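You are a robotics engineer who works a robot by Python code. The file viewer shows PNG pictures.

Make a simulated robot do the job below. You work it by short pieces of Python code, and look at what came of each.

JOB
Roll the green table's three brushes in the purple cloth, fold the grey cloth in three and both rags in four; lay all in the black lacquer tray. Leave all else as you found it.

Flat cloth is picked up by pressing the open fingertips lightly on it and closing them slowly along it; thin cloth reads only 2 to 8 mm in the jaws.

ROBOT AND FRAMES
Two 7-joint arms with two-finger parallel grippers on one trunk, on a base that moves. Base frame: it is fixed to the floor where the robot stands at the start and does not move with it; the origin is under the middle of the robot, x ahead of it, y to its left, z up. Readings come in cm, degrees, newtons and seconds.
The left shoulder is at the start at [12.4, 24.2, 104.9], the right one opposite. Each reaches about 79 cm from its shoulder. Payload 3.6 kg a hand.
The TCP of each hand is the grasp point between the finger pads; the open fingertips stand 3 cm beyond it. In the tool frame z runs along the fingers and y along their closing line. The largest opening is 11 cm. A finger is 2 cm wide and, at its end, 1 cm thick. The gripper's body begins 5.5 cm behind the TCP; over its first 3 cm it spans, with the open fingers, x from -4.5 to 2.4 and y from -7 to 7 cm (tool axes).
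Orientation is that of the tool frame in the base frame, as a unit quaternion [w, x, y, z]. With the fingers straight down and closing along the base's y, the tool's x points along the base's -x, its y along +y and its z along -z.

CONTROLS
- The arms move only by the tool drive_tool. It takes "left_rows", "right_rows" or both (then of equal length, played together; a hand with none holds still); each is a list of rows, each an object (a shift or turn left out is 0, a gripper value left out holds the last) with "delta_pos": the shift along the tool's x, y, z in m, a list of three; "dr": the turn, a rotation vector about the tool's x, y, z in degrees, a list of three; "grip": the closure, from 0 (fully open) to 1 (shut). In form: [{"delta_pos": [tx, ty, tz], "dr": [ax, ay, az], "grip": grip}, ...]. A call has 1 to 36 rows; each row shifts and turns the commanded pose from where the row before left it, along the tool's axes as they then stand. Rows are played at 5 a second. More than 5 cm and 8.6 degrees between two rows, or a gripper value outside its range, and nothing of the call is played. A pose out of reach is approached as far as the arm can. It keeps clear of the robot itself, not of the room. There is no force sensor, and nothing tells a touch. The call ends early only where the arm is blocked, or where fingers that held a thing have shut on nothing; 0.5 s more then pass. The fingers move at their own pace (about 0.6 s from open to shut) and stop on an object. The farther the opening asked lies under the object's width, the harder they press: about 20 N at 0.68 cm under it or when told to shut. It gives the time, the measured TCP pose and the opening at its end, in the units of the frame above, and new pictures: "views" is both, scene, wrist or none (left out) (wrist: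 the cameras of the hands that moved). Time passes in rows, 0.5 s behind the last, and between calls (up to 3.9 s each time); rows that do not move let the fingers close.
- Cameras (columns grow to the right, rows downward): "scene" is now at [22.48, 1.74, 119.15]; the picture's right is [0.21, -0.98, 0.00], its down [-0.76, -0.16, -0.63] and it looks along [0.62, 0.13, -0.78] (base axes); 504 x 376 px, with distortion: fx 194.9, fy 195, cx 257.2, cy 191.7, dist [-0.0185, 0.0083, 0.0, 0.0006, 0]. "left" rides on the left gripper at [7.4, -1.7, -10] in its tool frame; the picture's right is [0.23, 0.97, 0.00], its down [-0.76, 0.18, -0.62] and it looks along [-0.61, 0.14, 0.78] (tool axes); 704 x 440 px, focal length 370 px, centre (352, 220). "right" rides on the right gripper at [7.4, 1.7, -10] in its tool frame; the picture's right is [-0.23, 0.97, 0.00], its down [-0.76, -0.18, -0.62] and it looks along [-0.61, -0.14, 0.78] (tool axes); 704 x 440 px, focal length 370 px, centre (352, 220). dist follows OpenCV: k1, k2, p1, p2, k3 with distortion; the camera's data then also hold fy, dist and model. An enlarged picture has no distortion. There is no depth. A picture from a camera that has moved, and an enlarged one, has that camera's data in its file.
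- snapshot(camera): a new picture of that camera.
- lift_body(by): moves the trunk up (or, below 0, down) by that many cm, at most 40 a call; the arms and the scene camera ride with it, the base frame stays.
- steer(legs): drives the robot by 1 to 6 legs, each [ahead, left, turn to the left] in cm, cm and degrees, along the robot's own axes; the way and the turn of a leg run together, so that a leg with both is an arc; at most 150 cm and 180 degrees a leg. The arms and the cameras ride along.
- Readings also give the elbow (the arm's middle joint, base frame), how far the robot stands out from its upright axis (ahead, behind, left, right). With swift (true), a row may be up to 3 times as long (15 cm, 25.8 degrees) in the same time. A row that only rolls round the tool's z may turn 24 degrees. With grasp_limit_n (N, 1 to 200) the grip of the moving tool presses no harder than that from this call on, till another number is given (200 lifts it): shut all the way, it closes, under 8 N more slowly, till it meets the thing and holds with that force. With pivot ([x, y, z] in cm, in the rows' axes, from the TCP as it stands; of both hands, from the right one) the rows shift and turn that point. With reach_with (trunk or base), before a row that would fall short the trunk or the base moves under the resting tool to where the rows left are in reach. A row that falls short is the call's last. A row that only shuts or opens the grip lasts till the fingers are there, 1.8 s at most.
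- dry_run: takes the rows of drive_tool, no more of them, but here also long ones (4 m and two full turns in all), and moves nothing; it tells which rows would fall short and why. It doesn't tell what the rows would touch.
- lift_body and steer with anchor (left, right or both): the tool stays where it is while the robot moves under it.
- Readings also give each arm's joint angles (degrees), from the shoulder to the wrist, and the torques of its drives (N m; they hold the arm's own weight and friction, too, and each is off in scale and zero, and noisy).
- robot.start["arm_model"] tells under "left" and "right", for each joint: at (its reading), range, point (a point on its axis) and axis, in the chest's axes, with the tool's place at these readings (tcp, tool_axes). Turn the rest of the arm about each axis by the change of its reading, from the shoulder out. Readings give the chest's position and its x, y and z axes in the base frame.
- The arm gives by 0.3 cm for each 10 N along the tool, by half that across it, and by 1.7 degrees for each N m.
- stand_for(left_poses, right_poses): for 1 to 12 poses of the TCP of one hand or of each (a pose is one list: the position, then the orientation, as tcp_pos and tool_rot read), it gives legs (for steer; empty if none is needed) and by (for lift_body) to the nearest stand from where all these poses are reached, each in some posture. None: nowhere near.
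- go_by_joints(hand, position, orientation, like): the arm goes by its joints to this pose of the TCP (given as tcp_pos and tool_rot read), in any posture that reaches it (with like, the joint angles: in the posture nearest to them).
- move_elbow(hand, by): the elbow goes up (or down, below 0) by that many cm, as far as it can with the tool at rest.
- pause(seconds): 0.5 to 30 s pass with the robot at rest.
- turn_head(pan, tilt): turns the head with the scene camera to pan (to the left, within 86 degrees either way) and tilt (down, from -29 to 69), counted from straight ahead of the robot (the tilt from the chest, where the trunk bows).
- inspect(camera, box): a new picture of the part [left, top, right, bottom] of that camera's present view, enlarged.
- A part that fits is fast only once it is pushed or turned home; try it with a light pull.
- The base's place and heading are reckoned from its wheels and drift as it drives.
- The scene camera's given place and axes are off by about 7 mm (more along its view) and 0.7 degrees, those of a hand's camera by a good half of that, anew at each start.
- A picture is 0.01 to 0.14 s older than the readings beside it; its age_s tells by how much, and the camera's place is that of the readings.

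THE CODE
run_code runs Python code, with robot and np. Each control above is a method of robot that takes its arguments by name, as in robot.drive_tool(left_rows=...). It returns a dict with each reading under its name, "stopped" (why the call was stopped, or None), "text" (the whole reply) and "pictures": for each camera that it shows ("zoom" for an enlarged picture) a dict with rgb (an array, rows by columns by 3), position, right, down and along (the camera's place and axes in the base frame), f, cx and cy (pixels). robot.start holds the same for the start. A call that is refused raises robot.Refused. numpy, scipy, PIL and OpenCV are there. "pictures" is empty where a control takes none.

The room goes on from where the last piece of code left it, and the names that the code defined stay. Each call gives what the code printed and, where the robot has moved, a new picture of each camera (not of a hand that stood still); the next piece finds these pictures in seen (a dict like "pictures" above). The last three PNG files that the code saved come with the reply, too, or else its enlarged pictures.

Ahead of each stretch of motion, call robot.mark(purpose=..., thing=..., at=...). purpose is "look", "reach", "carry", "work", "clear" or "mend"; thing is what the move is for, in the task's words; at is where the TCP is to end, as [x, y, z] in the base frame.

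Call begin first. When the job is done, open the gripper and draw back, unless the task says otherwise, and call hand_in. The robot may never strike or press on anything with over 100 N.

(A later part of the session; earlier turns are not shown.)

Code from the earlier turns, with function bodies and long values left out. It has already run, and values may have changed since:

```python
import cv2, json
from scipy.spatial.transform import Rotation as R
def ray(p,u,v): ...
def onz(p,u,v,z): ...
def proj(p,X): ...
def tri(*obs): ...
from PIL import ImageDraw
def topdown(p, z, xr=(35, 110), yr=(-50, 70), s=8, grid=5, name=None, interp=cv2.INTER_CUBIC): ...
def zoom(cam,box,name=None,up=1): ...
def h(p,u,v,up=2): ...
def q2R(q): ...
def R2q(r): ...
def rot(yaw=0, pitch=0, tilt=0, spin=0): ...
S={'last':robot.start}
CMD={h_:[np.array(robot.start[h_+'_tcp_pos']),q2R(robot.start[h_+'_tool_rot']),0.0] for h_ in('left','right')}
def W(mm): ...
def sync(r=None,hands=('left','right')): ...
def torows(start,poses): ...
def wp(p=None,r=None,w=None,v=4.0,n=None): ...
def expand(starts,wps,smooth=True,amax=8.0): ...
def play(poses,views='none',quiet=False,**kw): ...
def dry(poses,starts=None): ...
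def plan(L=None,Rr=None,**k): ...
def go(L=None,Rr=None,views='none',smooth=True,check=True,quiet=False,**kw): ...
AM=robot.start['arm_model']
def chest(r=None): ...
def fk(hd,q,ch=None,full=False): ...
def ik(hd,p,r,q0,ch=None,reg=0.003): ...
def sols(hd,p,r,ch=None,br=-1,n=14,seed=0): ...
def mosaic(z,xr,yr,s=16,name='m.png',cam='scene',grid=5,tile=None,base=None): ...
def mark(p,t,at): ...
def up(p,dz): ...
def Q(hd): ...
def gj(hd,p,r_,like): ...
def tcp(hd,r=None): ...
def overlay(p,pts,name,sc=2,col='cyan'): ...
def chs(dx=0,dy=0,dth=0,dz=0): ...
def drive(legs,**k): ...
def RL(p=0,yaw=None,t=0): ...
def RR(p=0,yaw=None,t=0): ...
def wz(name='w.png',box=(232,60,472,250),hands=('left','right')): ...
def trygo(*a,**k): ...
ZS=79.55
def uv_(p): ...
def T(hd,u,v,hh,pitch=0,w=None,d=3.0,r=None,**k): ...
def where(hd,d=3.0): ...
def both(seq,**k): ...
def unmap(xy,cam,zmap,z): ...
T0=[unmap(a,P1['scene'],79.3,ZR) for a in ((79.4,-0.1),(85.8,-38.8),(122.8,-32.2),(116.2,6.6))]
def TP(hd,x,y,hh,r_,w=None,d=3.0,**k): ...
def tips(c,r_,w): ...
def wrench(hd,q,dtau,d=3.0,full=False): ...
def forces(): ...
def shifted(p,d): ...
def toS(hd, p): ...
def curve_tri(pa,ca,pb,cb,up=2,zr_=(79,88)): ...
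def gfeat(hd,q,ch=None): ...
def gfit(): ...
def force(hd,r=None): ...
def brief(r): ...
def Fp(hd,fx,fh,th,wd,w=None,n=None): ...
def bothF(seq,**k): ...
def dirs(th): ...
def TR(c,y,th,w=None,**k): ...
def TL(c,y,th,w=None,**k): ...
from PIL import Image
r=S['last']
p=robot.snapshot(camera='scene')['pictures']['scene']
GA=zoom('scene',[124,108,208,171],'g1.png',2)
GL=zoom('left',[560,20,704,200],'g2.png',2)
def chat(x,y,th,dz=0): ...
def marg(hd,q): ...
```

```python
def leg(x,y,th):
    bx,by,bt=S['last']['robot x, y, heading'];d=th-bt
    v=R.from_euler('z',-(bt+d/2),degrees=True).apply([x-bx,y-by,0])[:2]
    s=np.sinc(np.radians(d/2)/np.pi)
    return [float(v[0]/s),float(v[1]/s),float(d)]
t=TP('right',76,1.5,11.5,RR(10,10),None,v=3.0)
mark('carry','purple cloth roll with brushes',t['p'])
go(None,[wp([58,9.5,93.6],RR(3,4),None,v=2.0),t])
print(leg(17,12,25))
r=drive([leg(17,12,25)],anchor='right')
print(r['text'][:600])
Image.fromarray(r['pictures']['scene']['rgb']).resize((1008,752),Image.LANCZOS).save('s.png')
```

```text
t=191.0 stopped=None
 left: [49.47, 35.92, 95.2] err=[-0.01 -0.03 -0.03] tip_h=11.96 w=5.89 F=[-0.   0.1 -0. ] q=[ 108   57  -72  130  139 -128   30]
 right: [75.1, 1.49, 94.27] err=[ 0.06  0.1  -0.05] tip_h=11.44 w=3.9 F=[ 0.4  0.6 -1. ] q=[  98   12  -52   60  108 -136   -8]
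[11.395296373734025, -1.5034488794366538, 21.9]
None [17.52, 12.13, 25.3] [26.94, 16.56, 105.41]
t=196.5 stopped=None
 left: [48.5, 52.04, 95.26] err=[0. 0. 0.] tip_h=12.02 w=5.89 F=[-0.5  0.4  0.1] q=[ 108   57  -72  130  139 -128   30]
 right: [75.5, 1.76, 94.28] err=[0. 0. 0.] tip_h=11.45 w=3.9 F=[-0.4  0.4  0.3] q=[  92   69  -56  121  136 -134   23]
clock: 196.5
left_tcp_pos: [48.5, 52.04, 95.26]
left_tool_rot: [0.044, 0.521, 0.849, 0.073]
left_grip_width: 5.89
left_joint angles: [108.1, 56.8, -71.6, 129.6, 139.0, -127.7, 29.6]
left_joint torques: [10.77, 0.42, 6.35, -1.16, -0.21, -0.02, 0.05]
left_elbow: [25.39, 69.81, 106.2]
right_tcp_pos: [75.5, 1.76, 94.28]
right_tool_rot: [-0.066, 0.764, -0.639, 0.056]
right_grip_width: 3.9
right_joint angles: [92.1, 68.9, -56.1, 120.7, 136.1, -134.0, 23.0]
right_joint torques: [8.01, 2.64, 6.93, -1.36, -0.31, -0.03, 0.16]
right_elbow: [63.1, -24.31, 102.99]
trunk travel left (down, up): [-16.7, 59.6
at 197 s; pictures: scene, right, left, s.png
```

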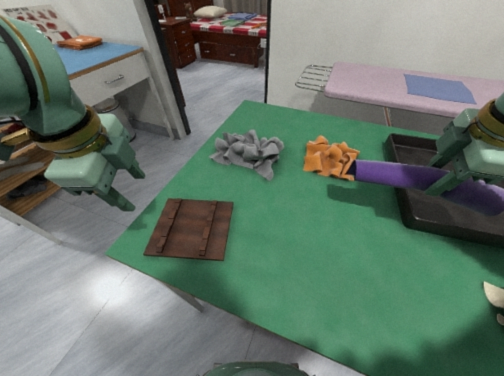

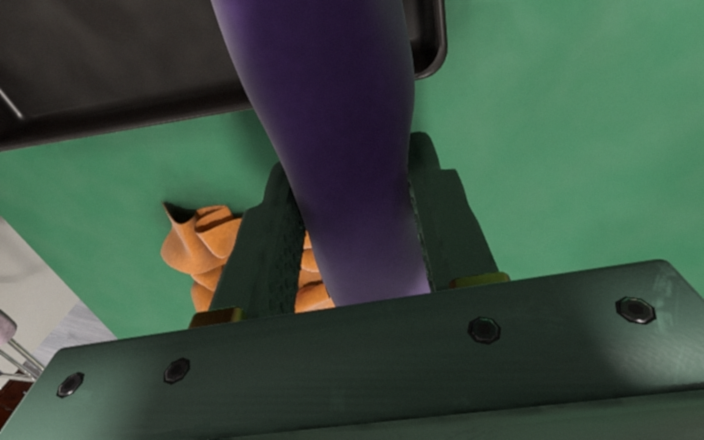

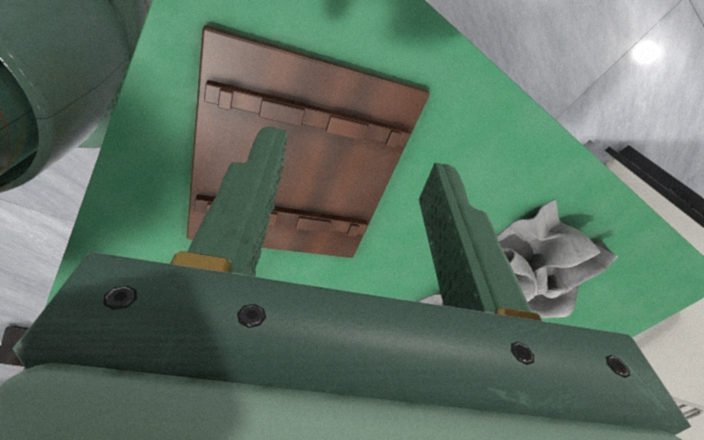

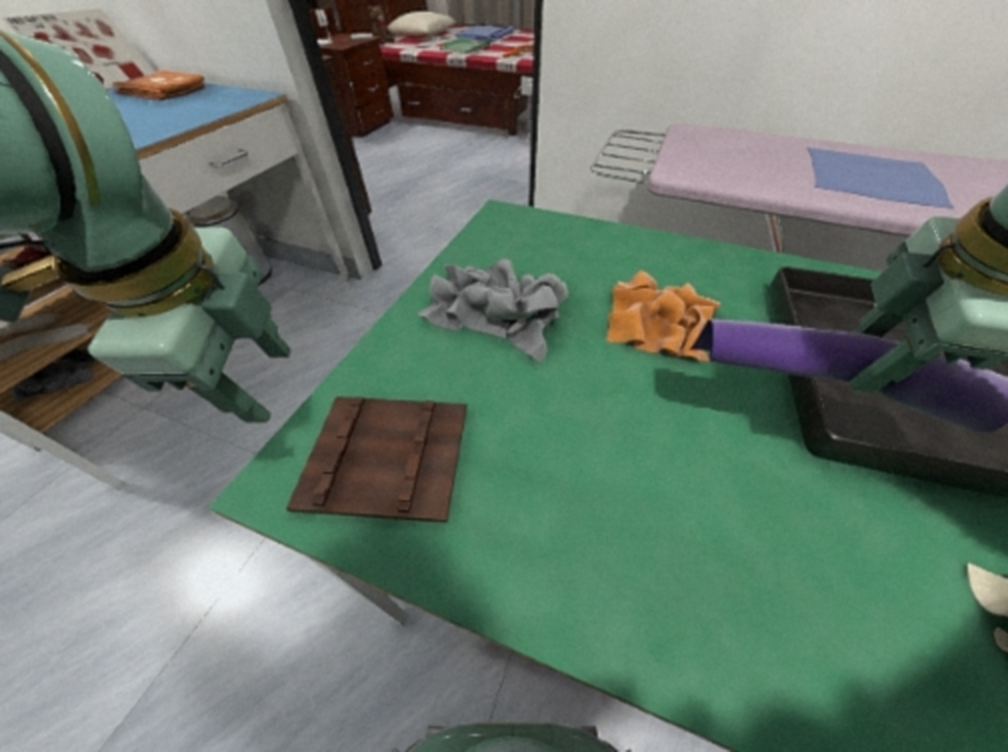

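```python
GB=zoom('scene',[203,118,293,185],'g1.png',2)
OB=zoom('scene',[293,125,373,185],'o1.png',2)
GL2=zoom('left',[470,185,650,330])
mark('look','black lacquer tray',CMD['right'][0])
r=robot.turn_head(pan=-30,tilt=48);S['last']=r
p=r['pictures']['scene']
print(T0)
overlay(p,np.array([[a[0],a[1],83.6] for a in T0]),'s.png')
```

```text
[array([73.26,  0.1 , 83.6 ]), array([ 78.97, -34.43,  83.6 ]), array([111.98, -28.54,  83.6 ]), array([106.09,   6.07,  83.6 ])]
at 199 s; pictures: scene, g1.png, o1.png, s.png
```

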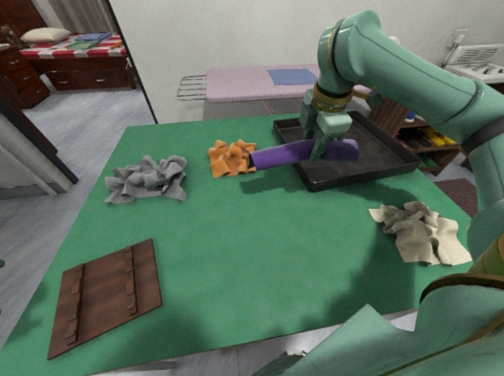

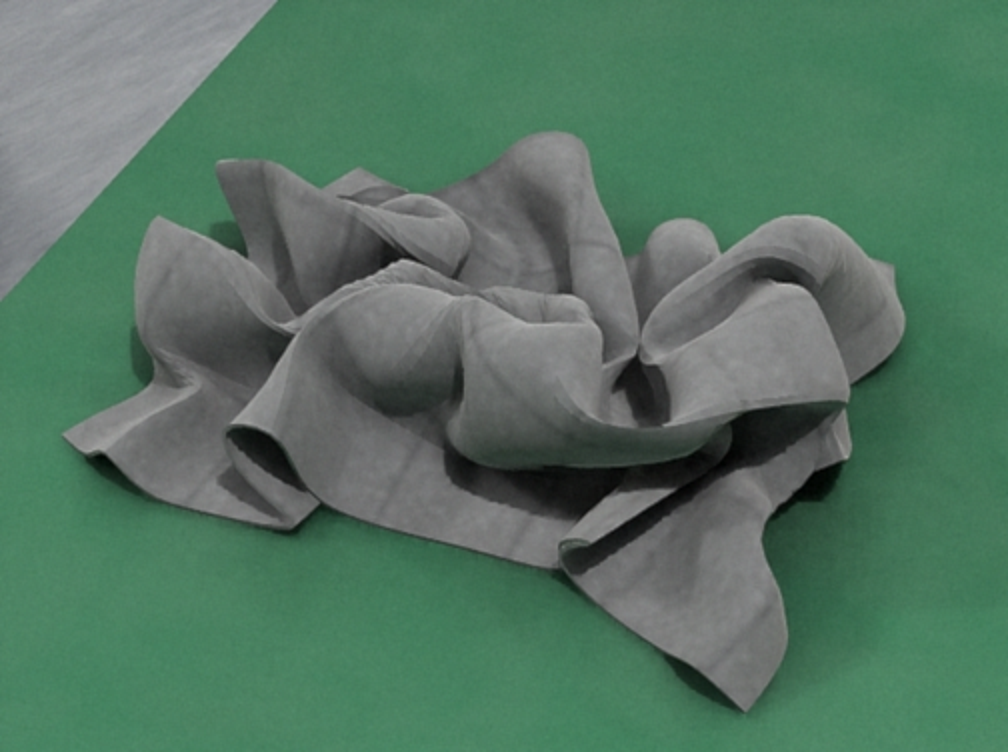

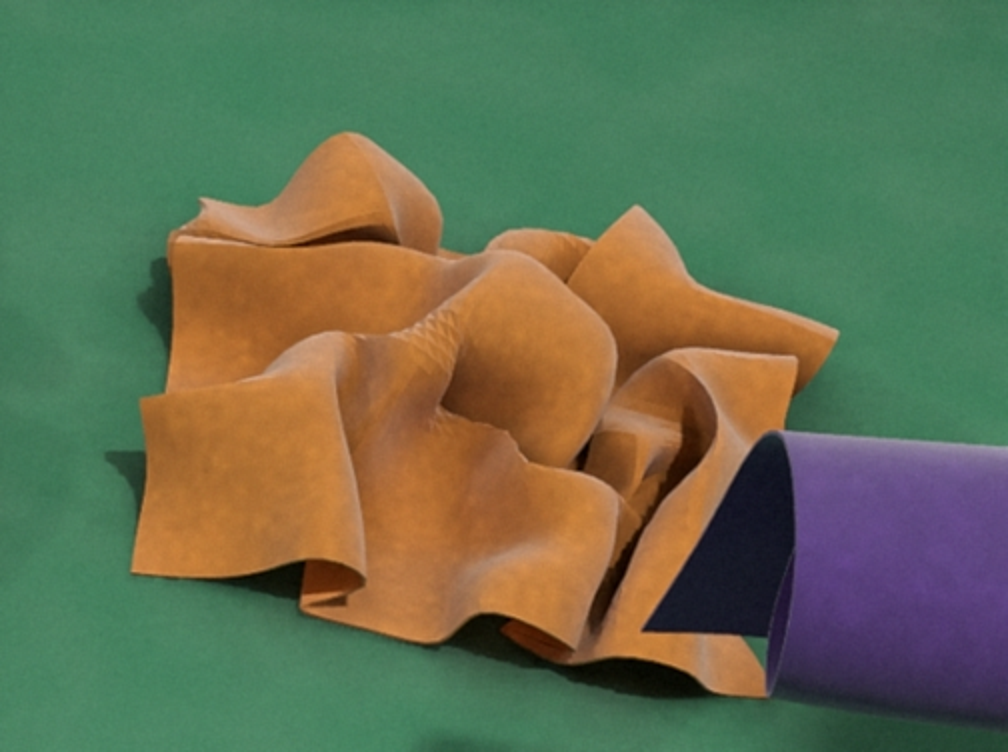

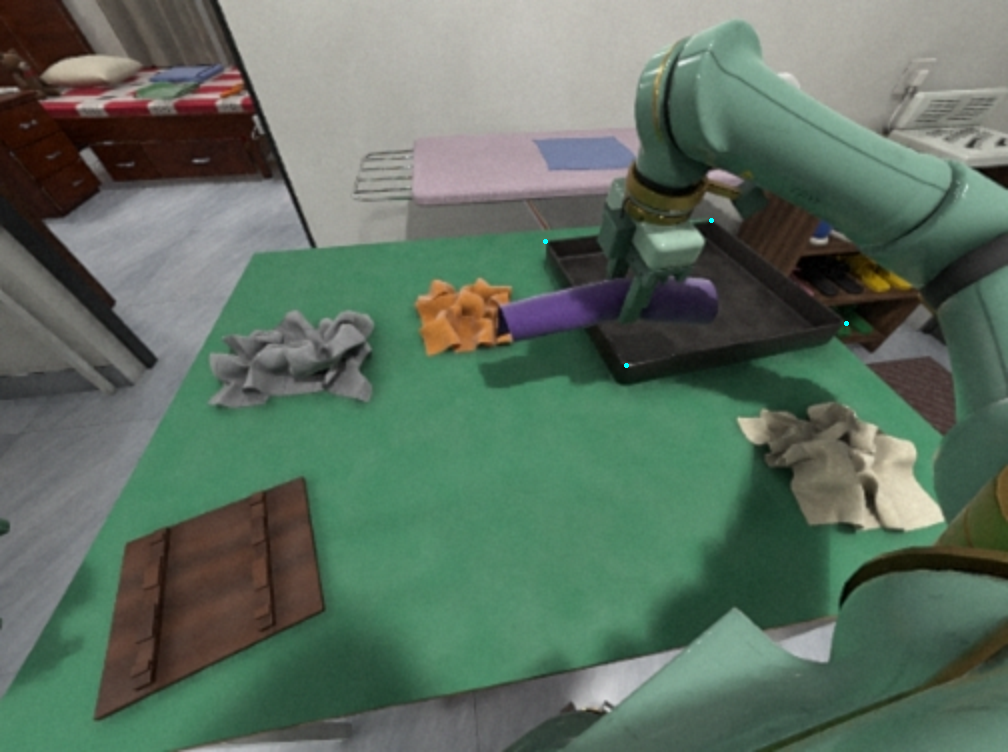

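```python
TO=(T0[0]+T0[1])[:2]/2; TU=((T0[2]+T0[3])[:2]/2-TO);print(np.linalg.norm(TU),np.linalg.norm(T0[0]-T0[1]));TU/=np.linalg.norm(TU);TV=np.array([-TU[1],TU[0]]);TY=np.degrees(np.arctan2(TU[1],TU[0]));print(TY)
def tr(u,v): return TO+u*TU+v*TV
def untr(p): d=np.array(p[:2])-TO;return np.array([d@TU,d@TV])
t1=TP('right',*tr(9,3),10.0,RR(13,10),None,v=3.0)
t2=TP('right',*tr(17,0),6.5,RR(15,10),None,v=2.0)
mark('carry','purple cloth roll with brushes',t2['p'])
go(None,[t1,t2])
z=zoom('scene',[262,95,432,222],'z.png',2)
```

```text
33.45165304155505 34.996185888259504
10.216005278793055
t=201.4 stopped=None
 left: [48.52, 52.05, 95.24] err=[ 0.02  0.01 -0.02] tip_h=12.00 w=5.89 F=[-0.7  0.3  0.2] q=[ 108   57  -72  130  139 -128   30]
 right: [91.59, -14.26, 89.29] err=[-0.04  0.05  0.02] tip_h=6.52 w=3.9 F=[0.1 0.6 0. ] q=[  78   73  -46   82  110 -109  -36]
at 202 s; pictures: scene, right, z.png
```

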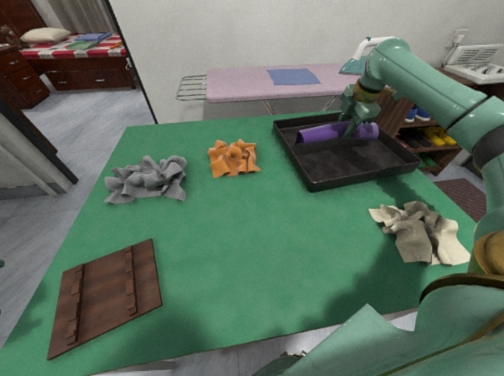

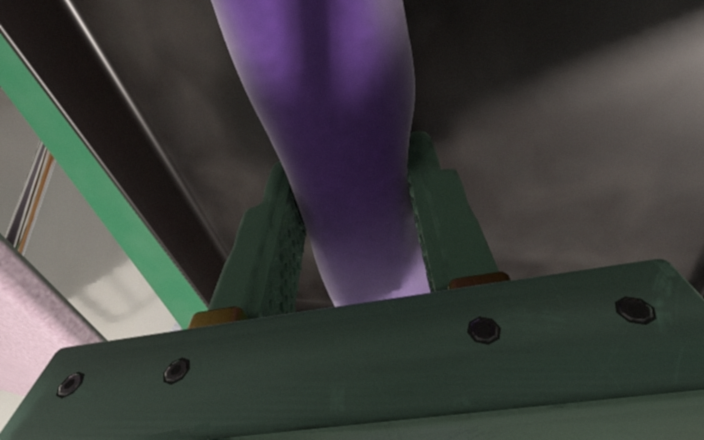

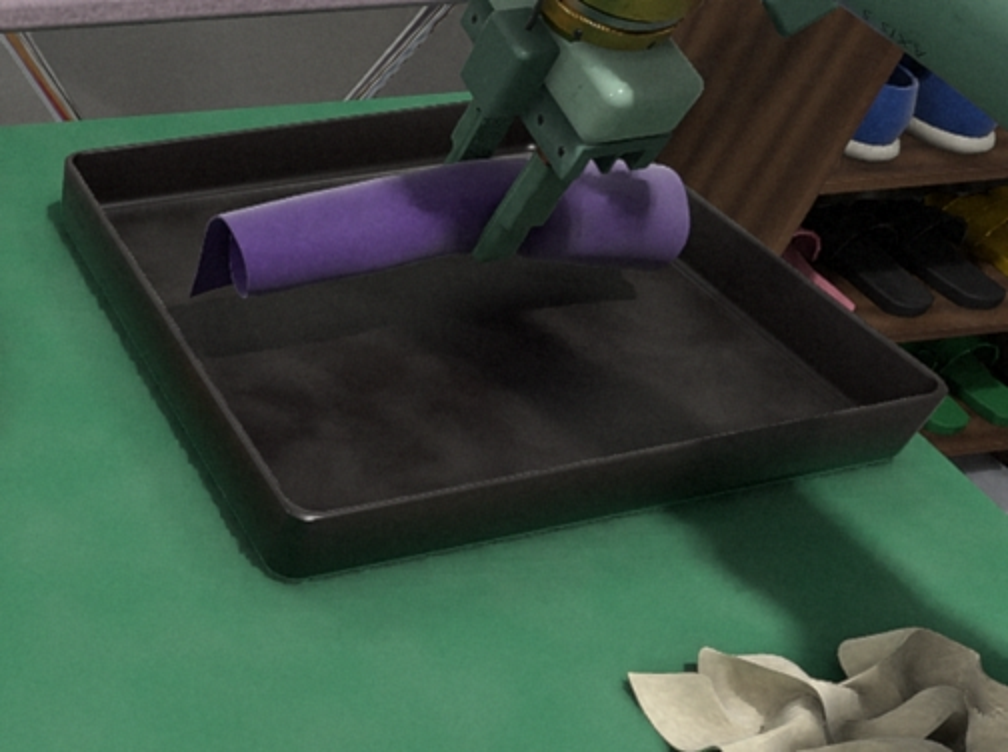

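```python
for nm,(u,v) in dict(FL=(303,520),FR=(950,390),BL=(64,156)).items():
    P=onz(*h(z,u,v),83.6);print(nm,P,untr(P))
for (u,v) in [(110,207),(300,181),(280,584),(897,459),(50,208)]:
    P=onz(*h(z,u,v),80.05 if v<208 else ZS);print((u,v),untr(P))
w=toS('right',seen['right'])
for nm,(u,v),zz in [('rim',(0,30),83.6),('rim',(100,160),83.6),('rim',(210,303),83.6),('floor',(70,30),80.05),('floor',(150,140),80.05),('floor',(220,248),80.05)]:
    print(nm,untr(onz(w,u,v,zz)))
print('tail',[untr(onz(*h(z,191,298),zz)) for zz in (80.5,81.5,82.5)])
print('near finger',[untr(onz(*h(z,485,259),zz)) for zz in (85.5,)])
```

```text
FL [73.17 -0.03 83.6 ] [ 0.14 17.39]
FR [ 79.27 -34.37  83.6 ] [  0.06 -17.49]
BL [105.98   5.99  83.6 ] [33.5 17.5]
(110, 207) [32.68 14.39]
(300, 181) [32.48  0.95]
(280, 584) [ 0.02 17.67]
(897, 459) [ -0.38 -16.85]
(50, 208) [34.4  17.92]
rim [34.44 -7.41]
rim [34.23  0.03]
rim [33.84 13.88]
floor [34.48 -6.51]
floor [33.69  0.66]
floor [33.44 10.96]
tail [array([21.21, 13.53]), array([19.88, 14.22]), array([18.56, 14.92])]
near finger [array([13.84,  0.55])]
at 202 s; pictures: none, as the robot has not moved
```

```python
L=[TP('right',*tr(19.5,0),4.7,RR(15,10),None,v=1.5),TP('right',*tr(26,0),2.3,RR(16,10),None,v=1.6),TP('right',*tr(28.7,0),1.6,RR(17,10.5),None,v=1.0)]
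mark('carry','purple cloth roll with brushes',L[-1]['p'])
go(None,L)
z=zoom('scene',[266,95,386,185],'z.png',2)
```

```text
t=204.9 stopped=None
 left: [48.52, 52.03, 95.25] err=[ 0.02 -0.01 -0.01] tip_h=12.01 w=5.89 F=[-0.4  0.2  0.4] q=[ 108   57  -72  130  139 -128   30]
 right: [103.02, -12.24, 84.28] err=[-0.03  0.02 -0.06] tip_h=1.54 w=3.9 F=[-1.3  0.4  0.8] q=[ 92  45 -46  32  87 -96 -66]
at 205 s; pictures: scene, right, z.png
```

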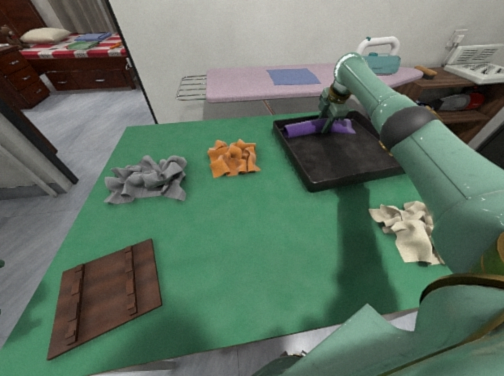

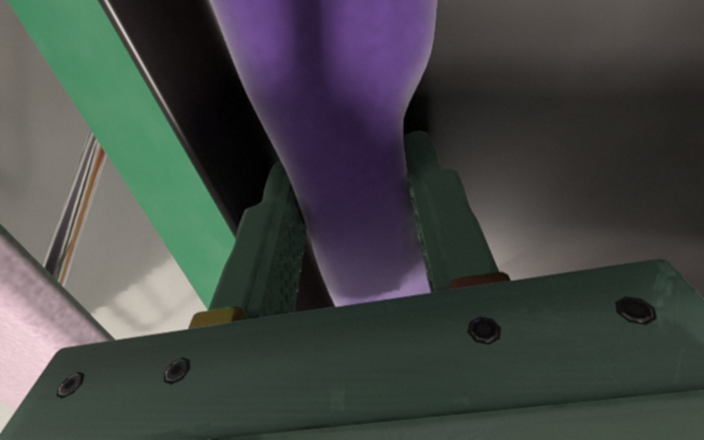

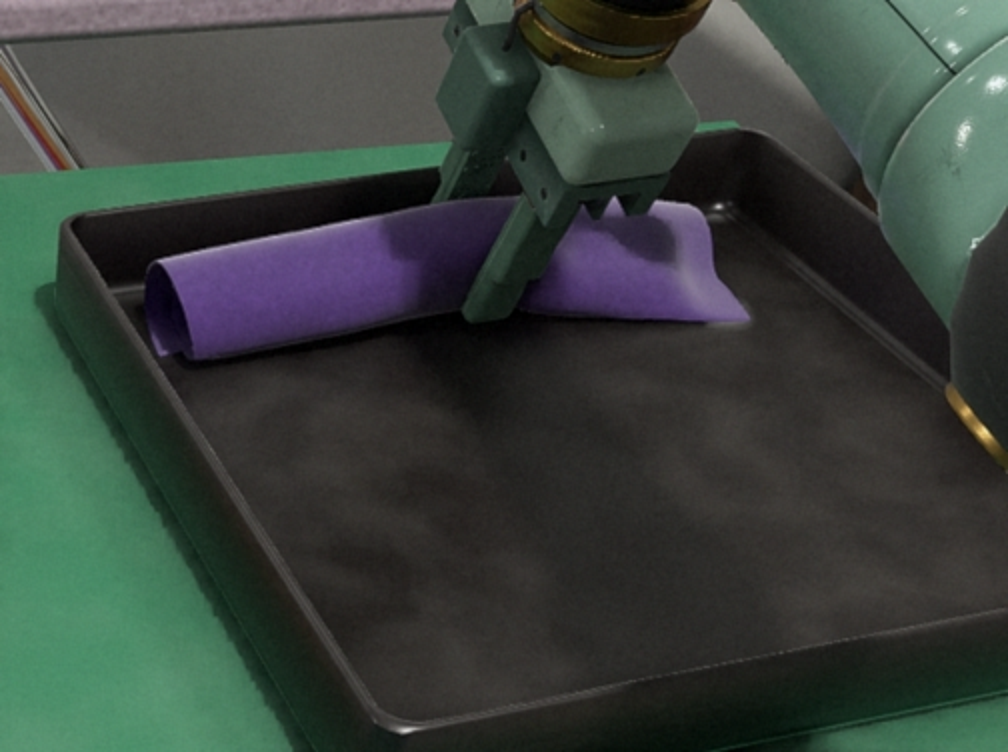

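```python
for (u,v) in [(750,322),(705,322),(530,314),(195,359),(160,357),(485,322)]:
    print((u,v),untr(onz(*h(z,u,v),80.15)))
z2=zoom('scene',[318,106,368,143],'z.png',2)
z3=zoom('scene',[276,112,316,142],'z2.png',2)
```

```text
(750, 322) [ 22.69 -11.88]
(705, 322) [23.22 -9.92]
(530, 314) [25.88 -2.65]
(195, 359) [26.41 13.34]
(160, 357) [26.96 14.76]
(485, 322) [25.81 -0.36]
at 205 s; pictures: z.png, z2.png
```

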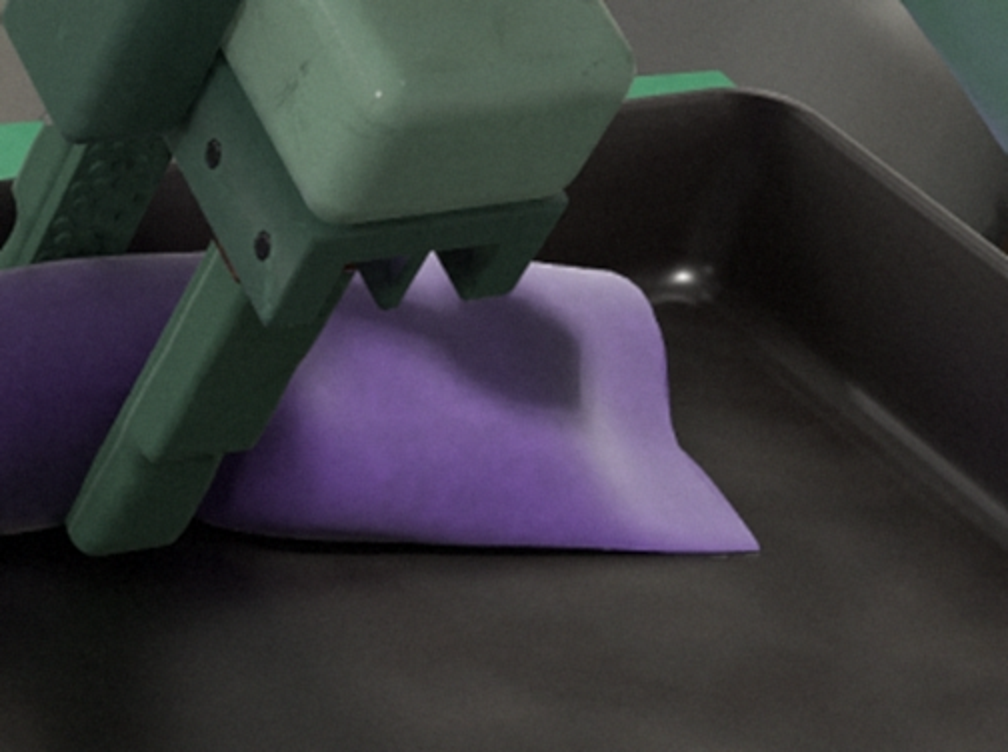

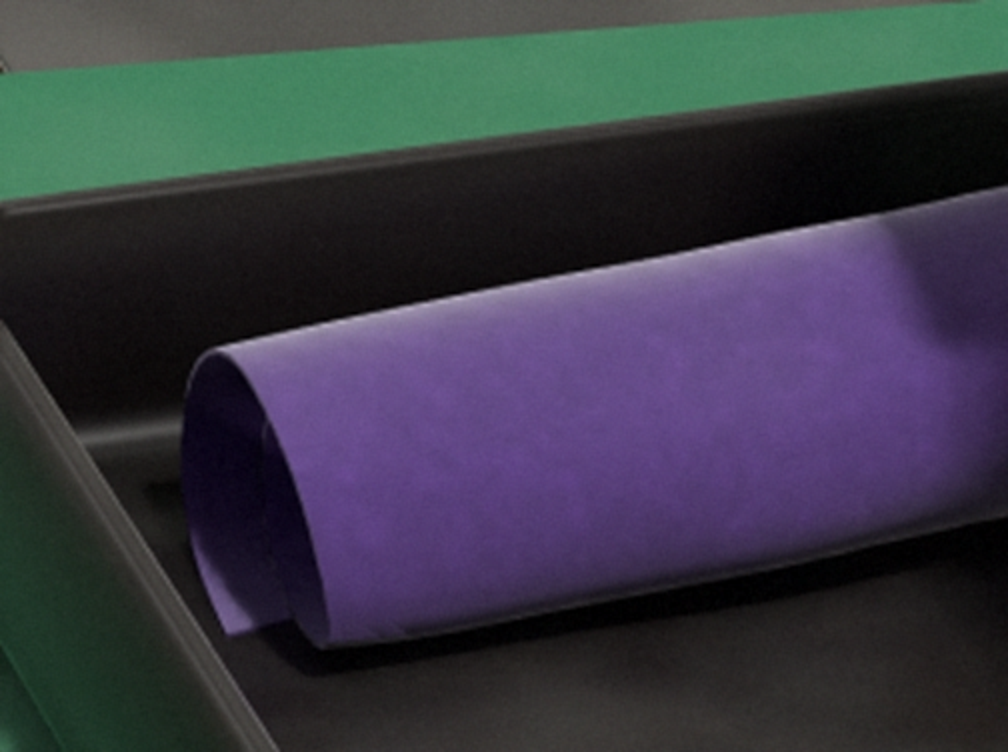

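```python
L=[TP('right',*tr(28.7,0),2.9,RR(17,11.5,-4),None,v=0.6)]
mark('mend','purple cloth roll with brushes',L[-1]['p'])
go(None,L)
z=zoom('scene',[266,95,386,185],'z.png',2)
z2=zoom('scene',[318,104,368,141],'z2.png',2)
```

```text
t=205.8 stopped=None
 left: [48.52, 52.07, 95.23] err=[ 0.02  0.03 -0.03] tip_h=11.99 w=5.89 F=[-0.2  0.3  0.3] q=[ 108   57  -72  130  139 -128   30]
 right: [103.04, -12.03, 85.58] err=[ 0.03  0.04 -0.05] tip_h=2.85 w=3.9 F=[-0.7  0.1  0.4] q=[ 92  46 -48  36  85 -98 -62]
at 206 s; pictures: scene, right, z.png, z2.png
```

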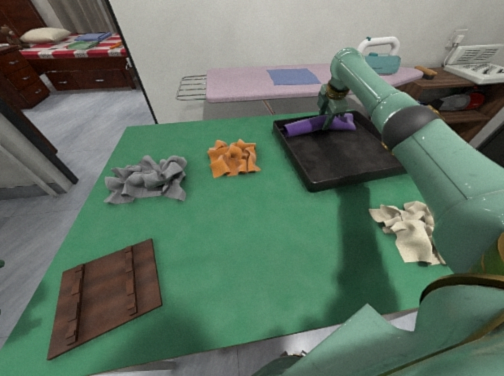

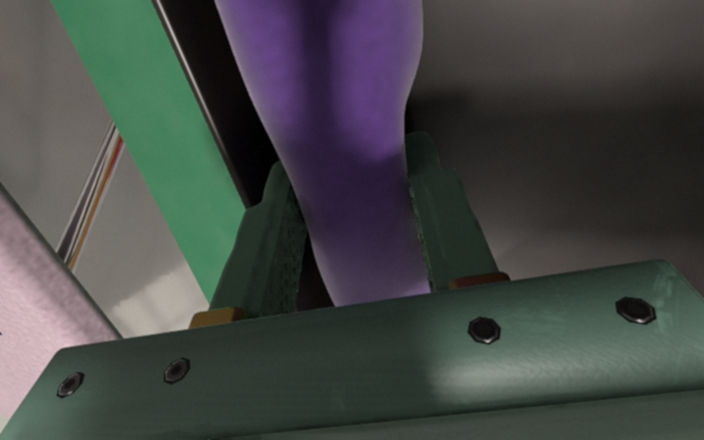

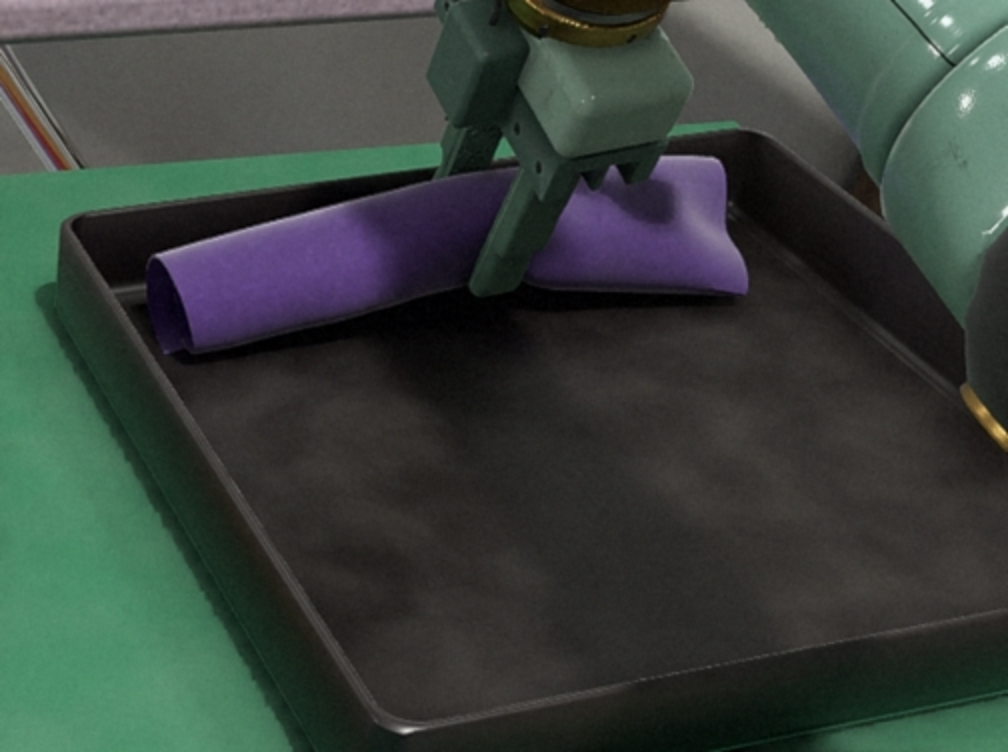

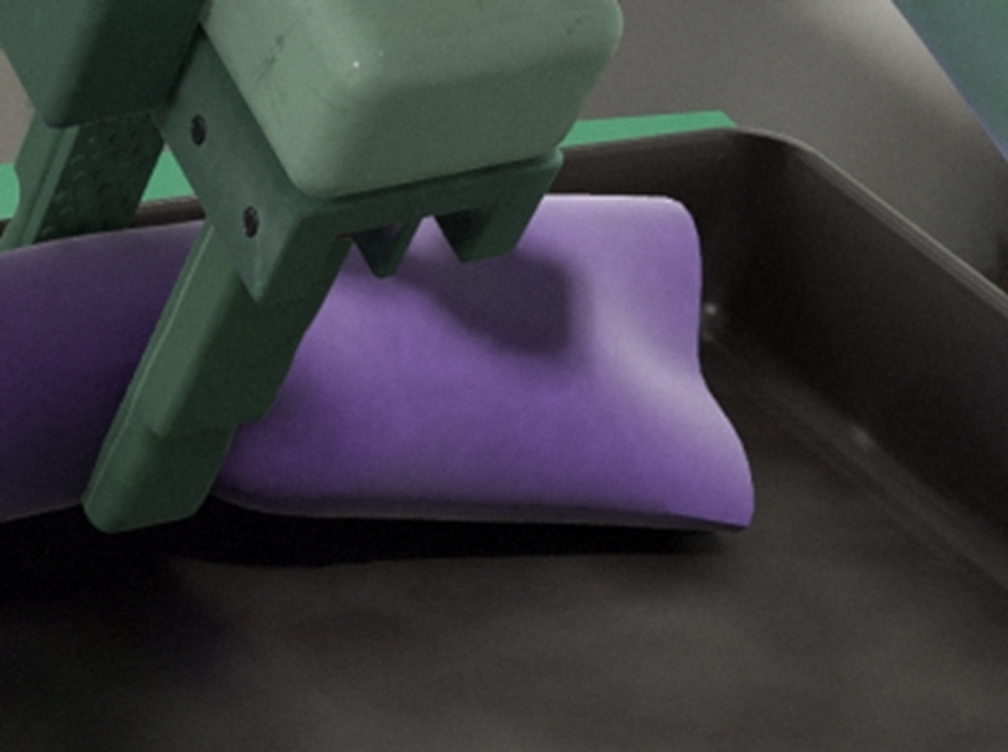

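```python
L=[TP('right',*tr(28.7,0),4.0,RR(17,12,-8),None,v=0.6)]
mark('mend','purple cloth roll with brushes',L[-1]['p'])
go(None,L)
z=zoom('scene',[266,95,386,185],'z.png',2)
z2=zoom('scene',[318,100,368,137],'z2.png',2)
```

```text
t=206.7 stopped=None
 left: [48.52, 52.06, 95.23] err=[ 0.02  0.02 -0.03] tip_h=11.99 w=5.89 F=[-0.3  0.2  0.3] q=[ 108   57  -72  130  139 -128   30]
 right: [103.01, -11.89, 86.64] err=[ 0.04 -0.02 -0.07] tip_h=3.93 w=3.9 F=[-0.4  0.1  0.1] q=[  92   46  -49   39   83 -101  -58]
at 207 s; pictures: scene, right, z.png, z2.png
```

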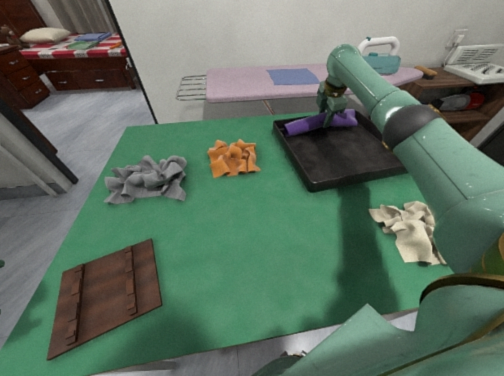

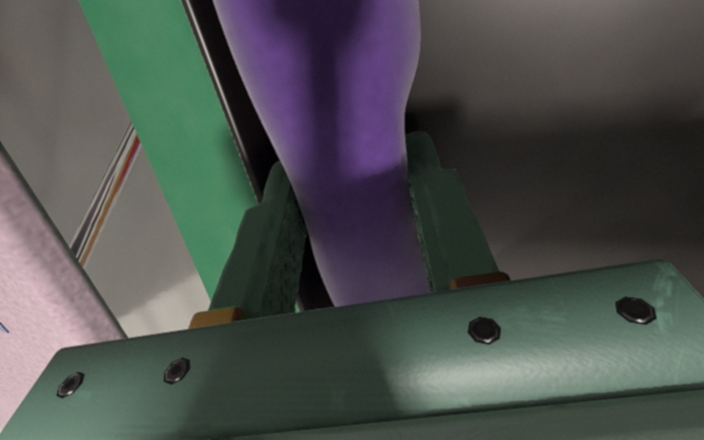

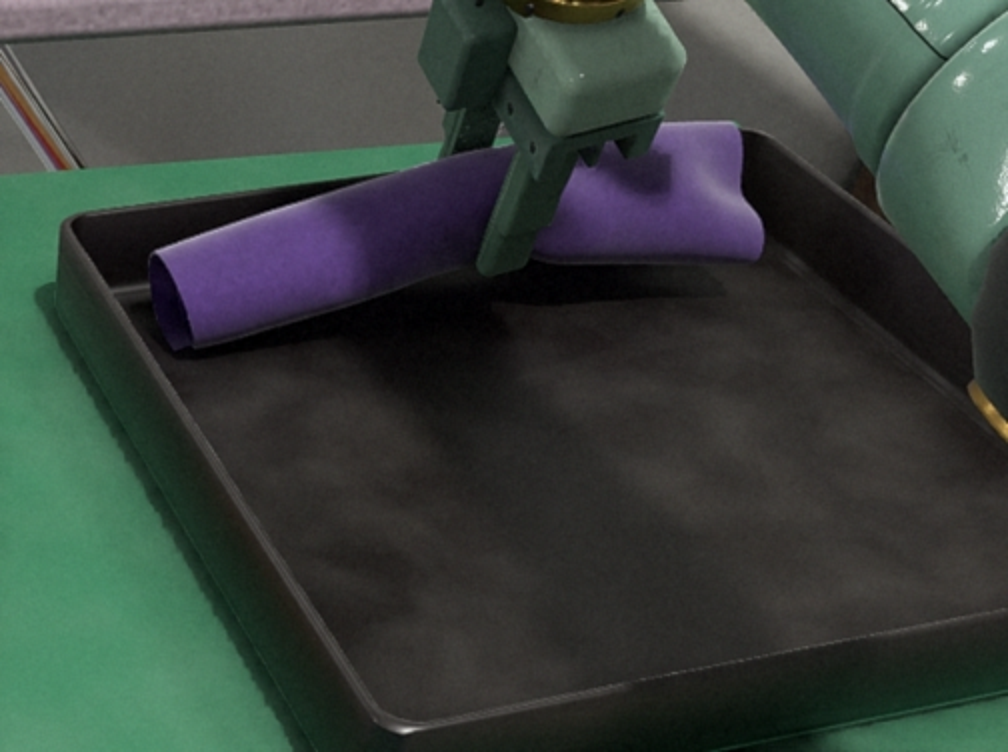

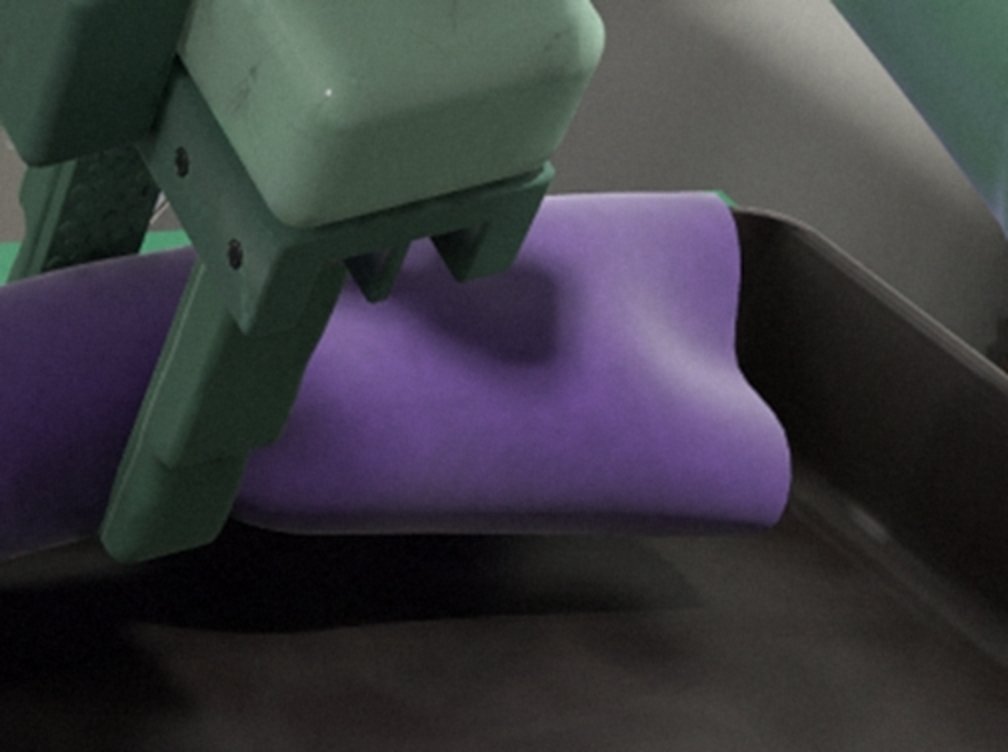

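```python
L=[TP('right',*tr(28.8,0),2.6,RR(15,13,-5),None,v=0.7),TP('right',*tr(28.6,0),1.4,RR(14,13,0),None,v=0.6)]
mark('carry','purple cloth roll with brushes',L[-1]['p'])
go(None,L)
z=zoom('scene',[266,95,386,185],'z.png',2)
z2=zoom('scene',[318,104,368,141],'z2.png',2)
```

```text
t=208.7 stopped=None
 left: [48.53, 52.06, 95.22] err=[ 0.03  0.02 -0.04] tip_h=11.98 w=5.89 F=[ 0.9 -0.2 -1.4] q=[ 108   57  -72  130  139 -128   29]
 right: [102.97, -12.2, 84.17] err=[-0.13  0.08 -0.01] tip_h=1.39 w=3.9 F=[-0.1 -0.1  0.2] q=[102  36 -54   6  88 -91 -82]
at 209 s; pictures: scene, right, z.png, z2.png
```

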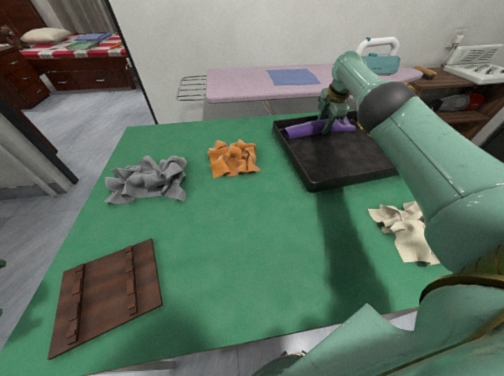

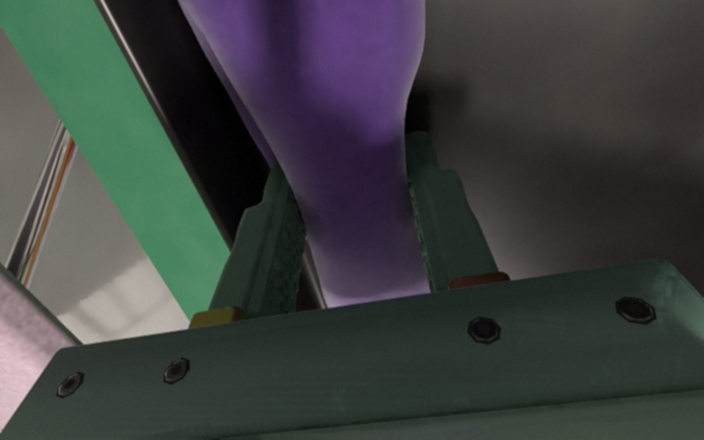

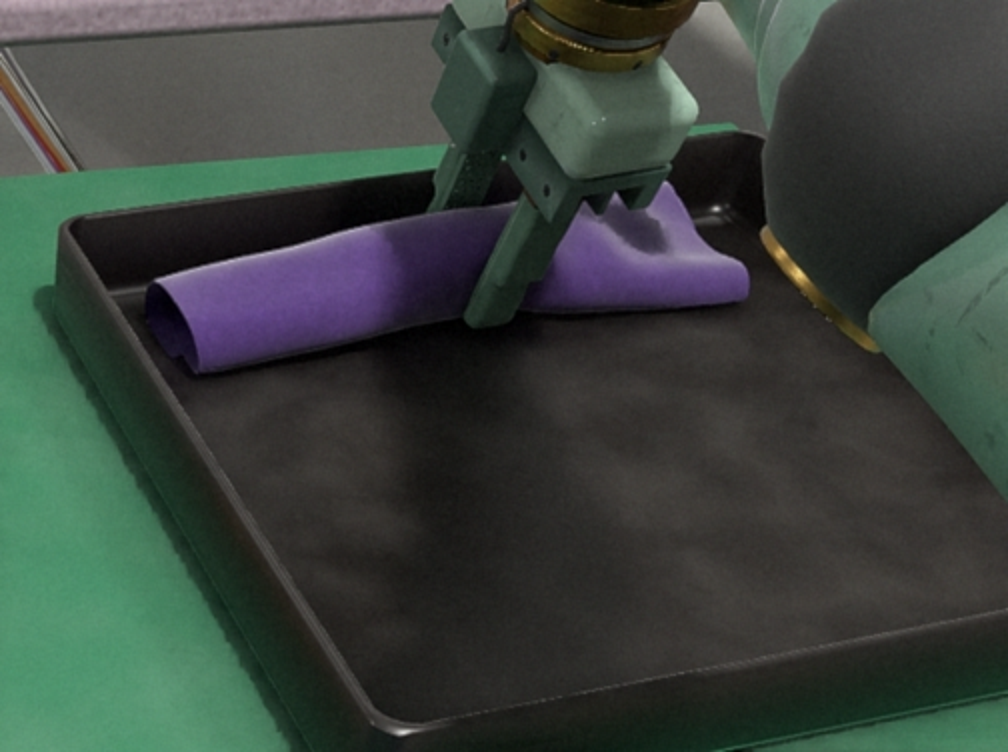

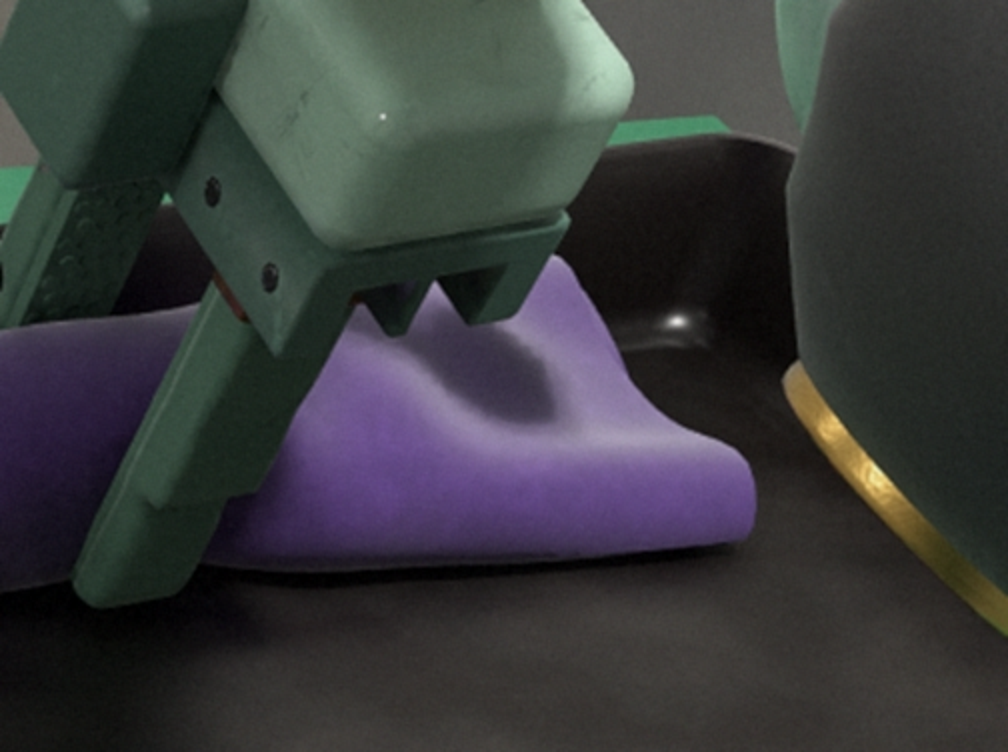

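```python
L=[TP('right',*tr(28.55,0),1.5,RR(15,13,0),5.0,n=3),TP('right',*tr(27.9,0),5.5,RR(17,13,0),5.2,v=1.4),TP('right',*tr(24,1),11,RR(17,13,0),5.2,v=3)]
mark('clear','purple cloth roll with brushes',L[-1]['p'])
trygo(None,L)
z=zoom('scene',[266,95,386,185],'z.png',2)
```

```text
t=211.0 stopped=None
 left: [48.52, 52.06, 95.23] err=[ 0.02  0.02 -0.03] tip_h=11.99 w=5.89 F=[ 0.5 -0.1 -0.4] q=[ 108   57  -72  130  139 -128   30]
 right: [98.22, -12.12, 93.74] err=[-0.03  0.03  0.  ] tip_h=11.00 w=5.03 F=[-0.  -0.2  1. ] q=[  92   58  -45   59  103 -118  -45]
at 211 s; pictures: scene, right, z.png
```

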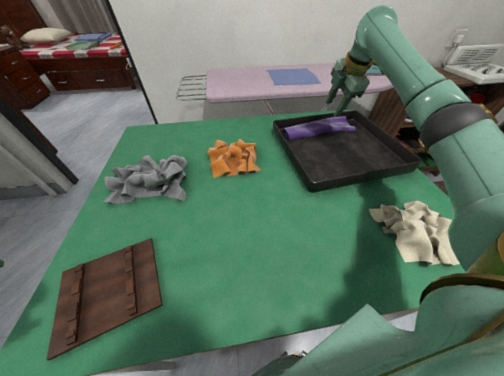

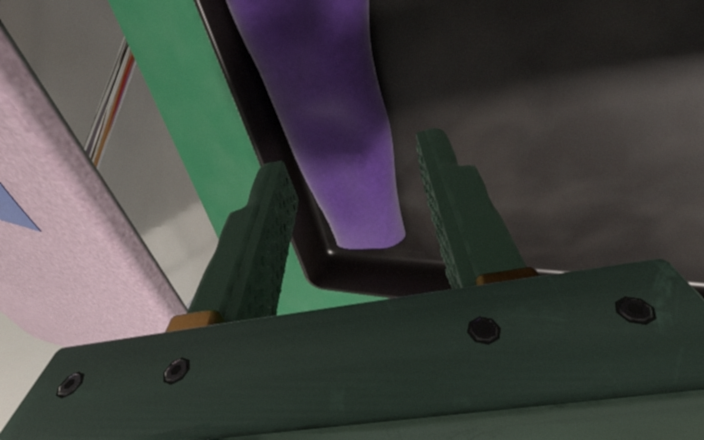

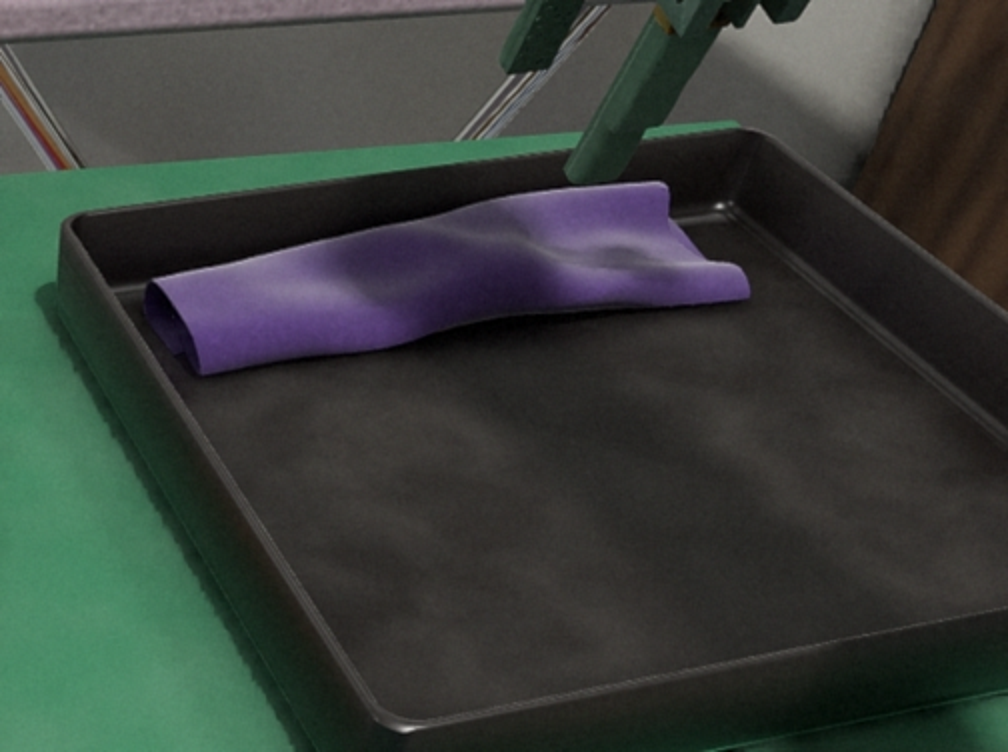

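```python
def traymap(p,zz,ur=(-2,36),vr=(-20,20),s=22,name=None):
    H=int((ur[1]-ur[0])*s);Wd=int((vr[1]-vr[0])*s)
    U=ur[1]-(np.arange(H)+.5)/s;V=vr[1]-(np.arange(Wd)+.5)/s
    UU,VV=np.meshgrid(U,V,indexing='ij');xy=TO+UU.ravel()[:,None]*TU+VV.ravel()[:,None]*TV
    uv=np.clip(proj(p,np.c_[xy,np.full(len(xy),zz)]),-5000,5000).reshape(H,Wd,2).astype(np.float32)
    I=Image.fromarray(cv2.remap(p['rgb'],uv[...,0],uv[...,1],cv2.INTER_CUBIC));d=ImageDraw.Draw(I,'RGBA')
    for u in range(int(np.ceil(ur[0]/2)*2),int(ur[1])+1,2):
        r_=(ur[1]-u)*s;d.line([(0,r_),(Wd,r_)],fill=(255,255,255,70 if u%10==0 else 25));d.text((2,r_),str(u),fill=(255,255,0))
    for v in range(int(np.ceil(vr[0]/2)*2),int(vr[1])+1,2):
        c=(vr[1]-v)*s;d.line([(c,0),(c,H)],fill=(255,255,255,70 if v%10==0 else 25));d.text((c+1,2),str(v),fill=(255,255,0))
    if name: I.save(name)
    return np.array(I)
w=toS('right',robot.snapshot(camera='right')['pictures']['right'])
Image.fromarray(np.vstack([traymap(z,81.2,(20,36),s=28),traymap(w,81.2,(20,36),s=28)])).save('m.png')
z2=zoom('scene',[312,108,362,145],'z2.png',2)
z3=zoom('right',[210,0,450,150],'z3.png',2)
```

```text
at 211 s; pictures: m.png, z2.png, z3.png
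```

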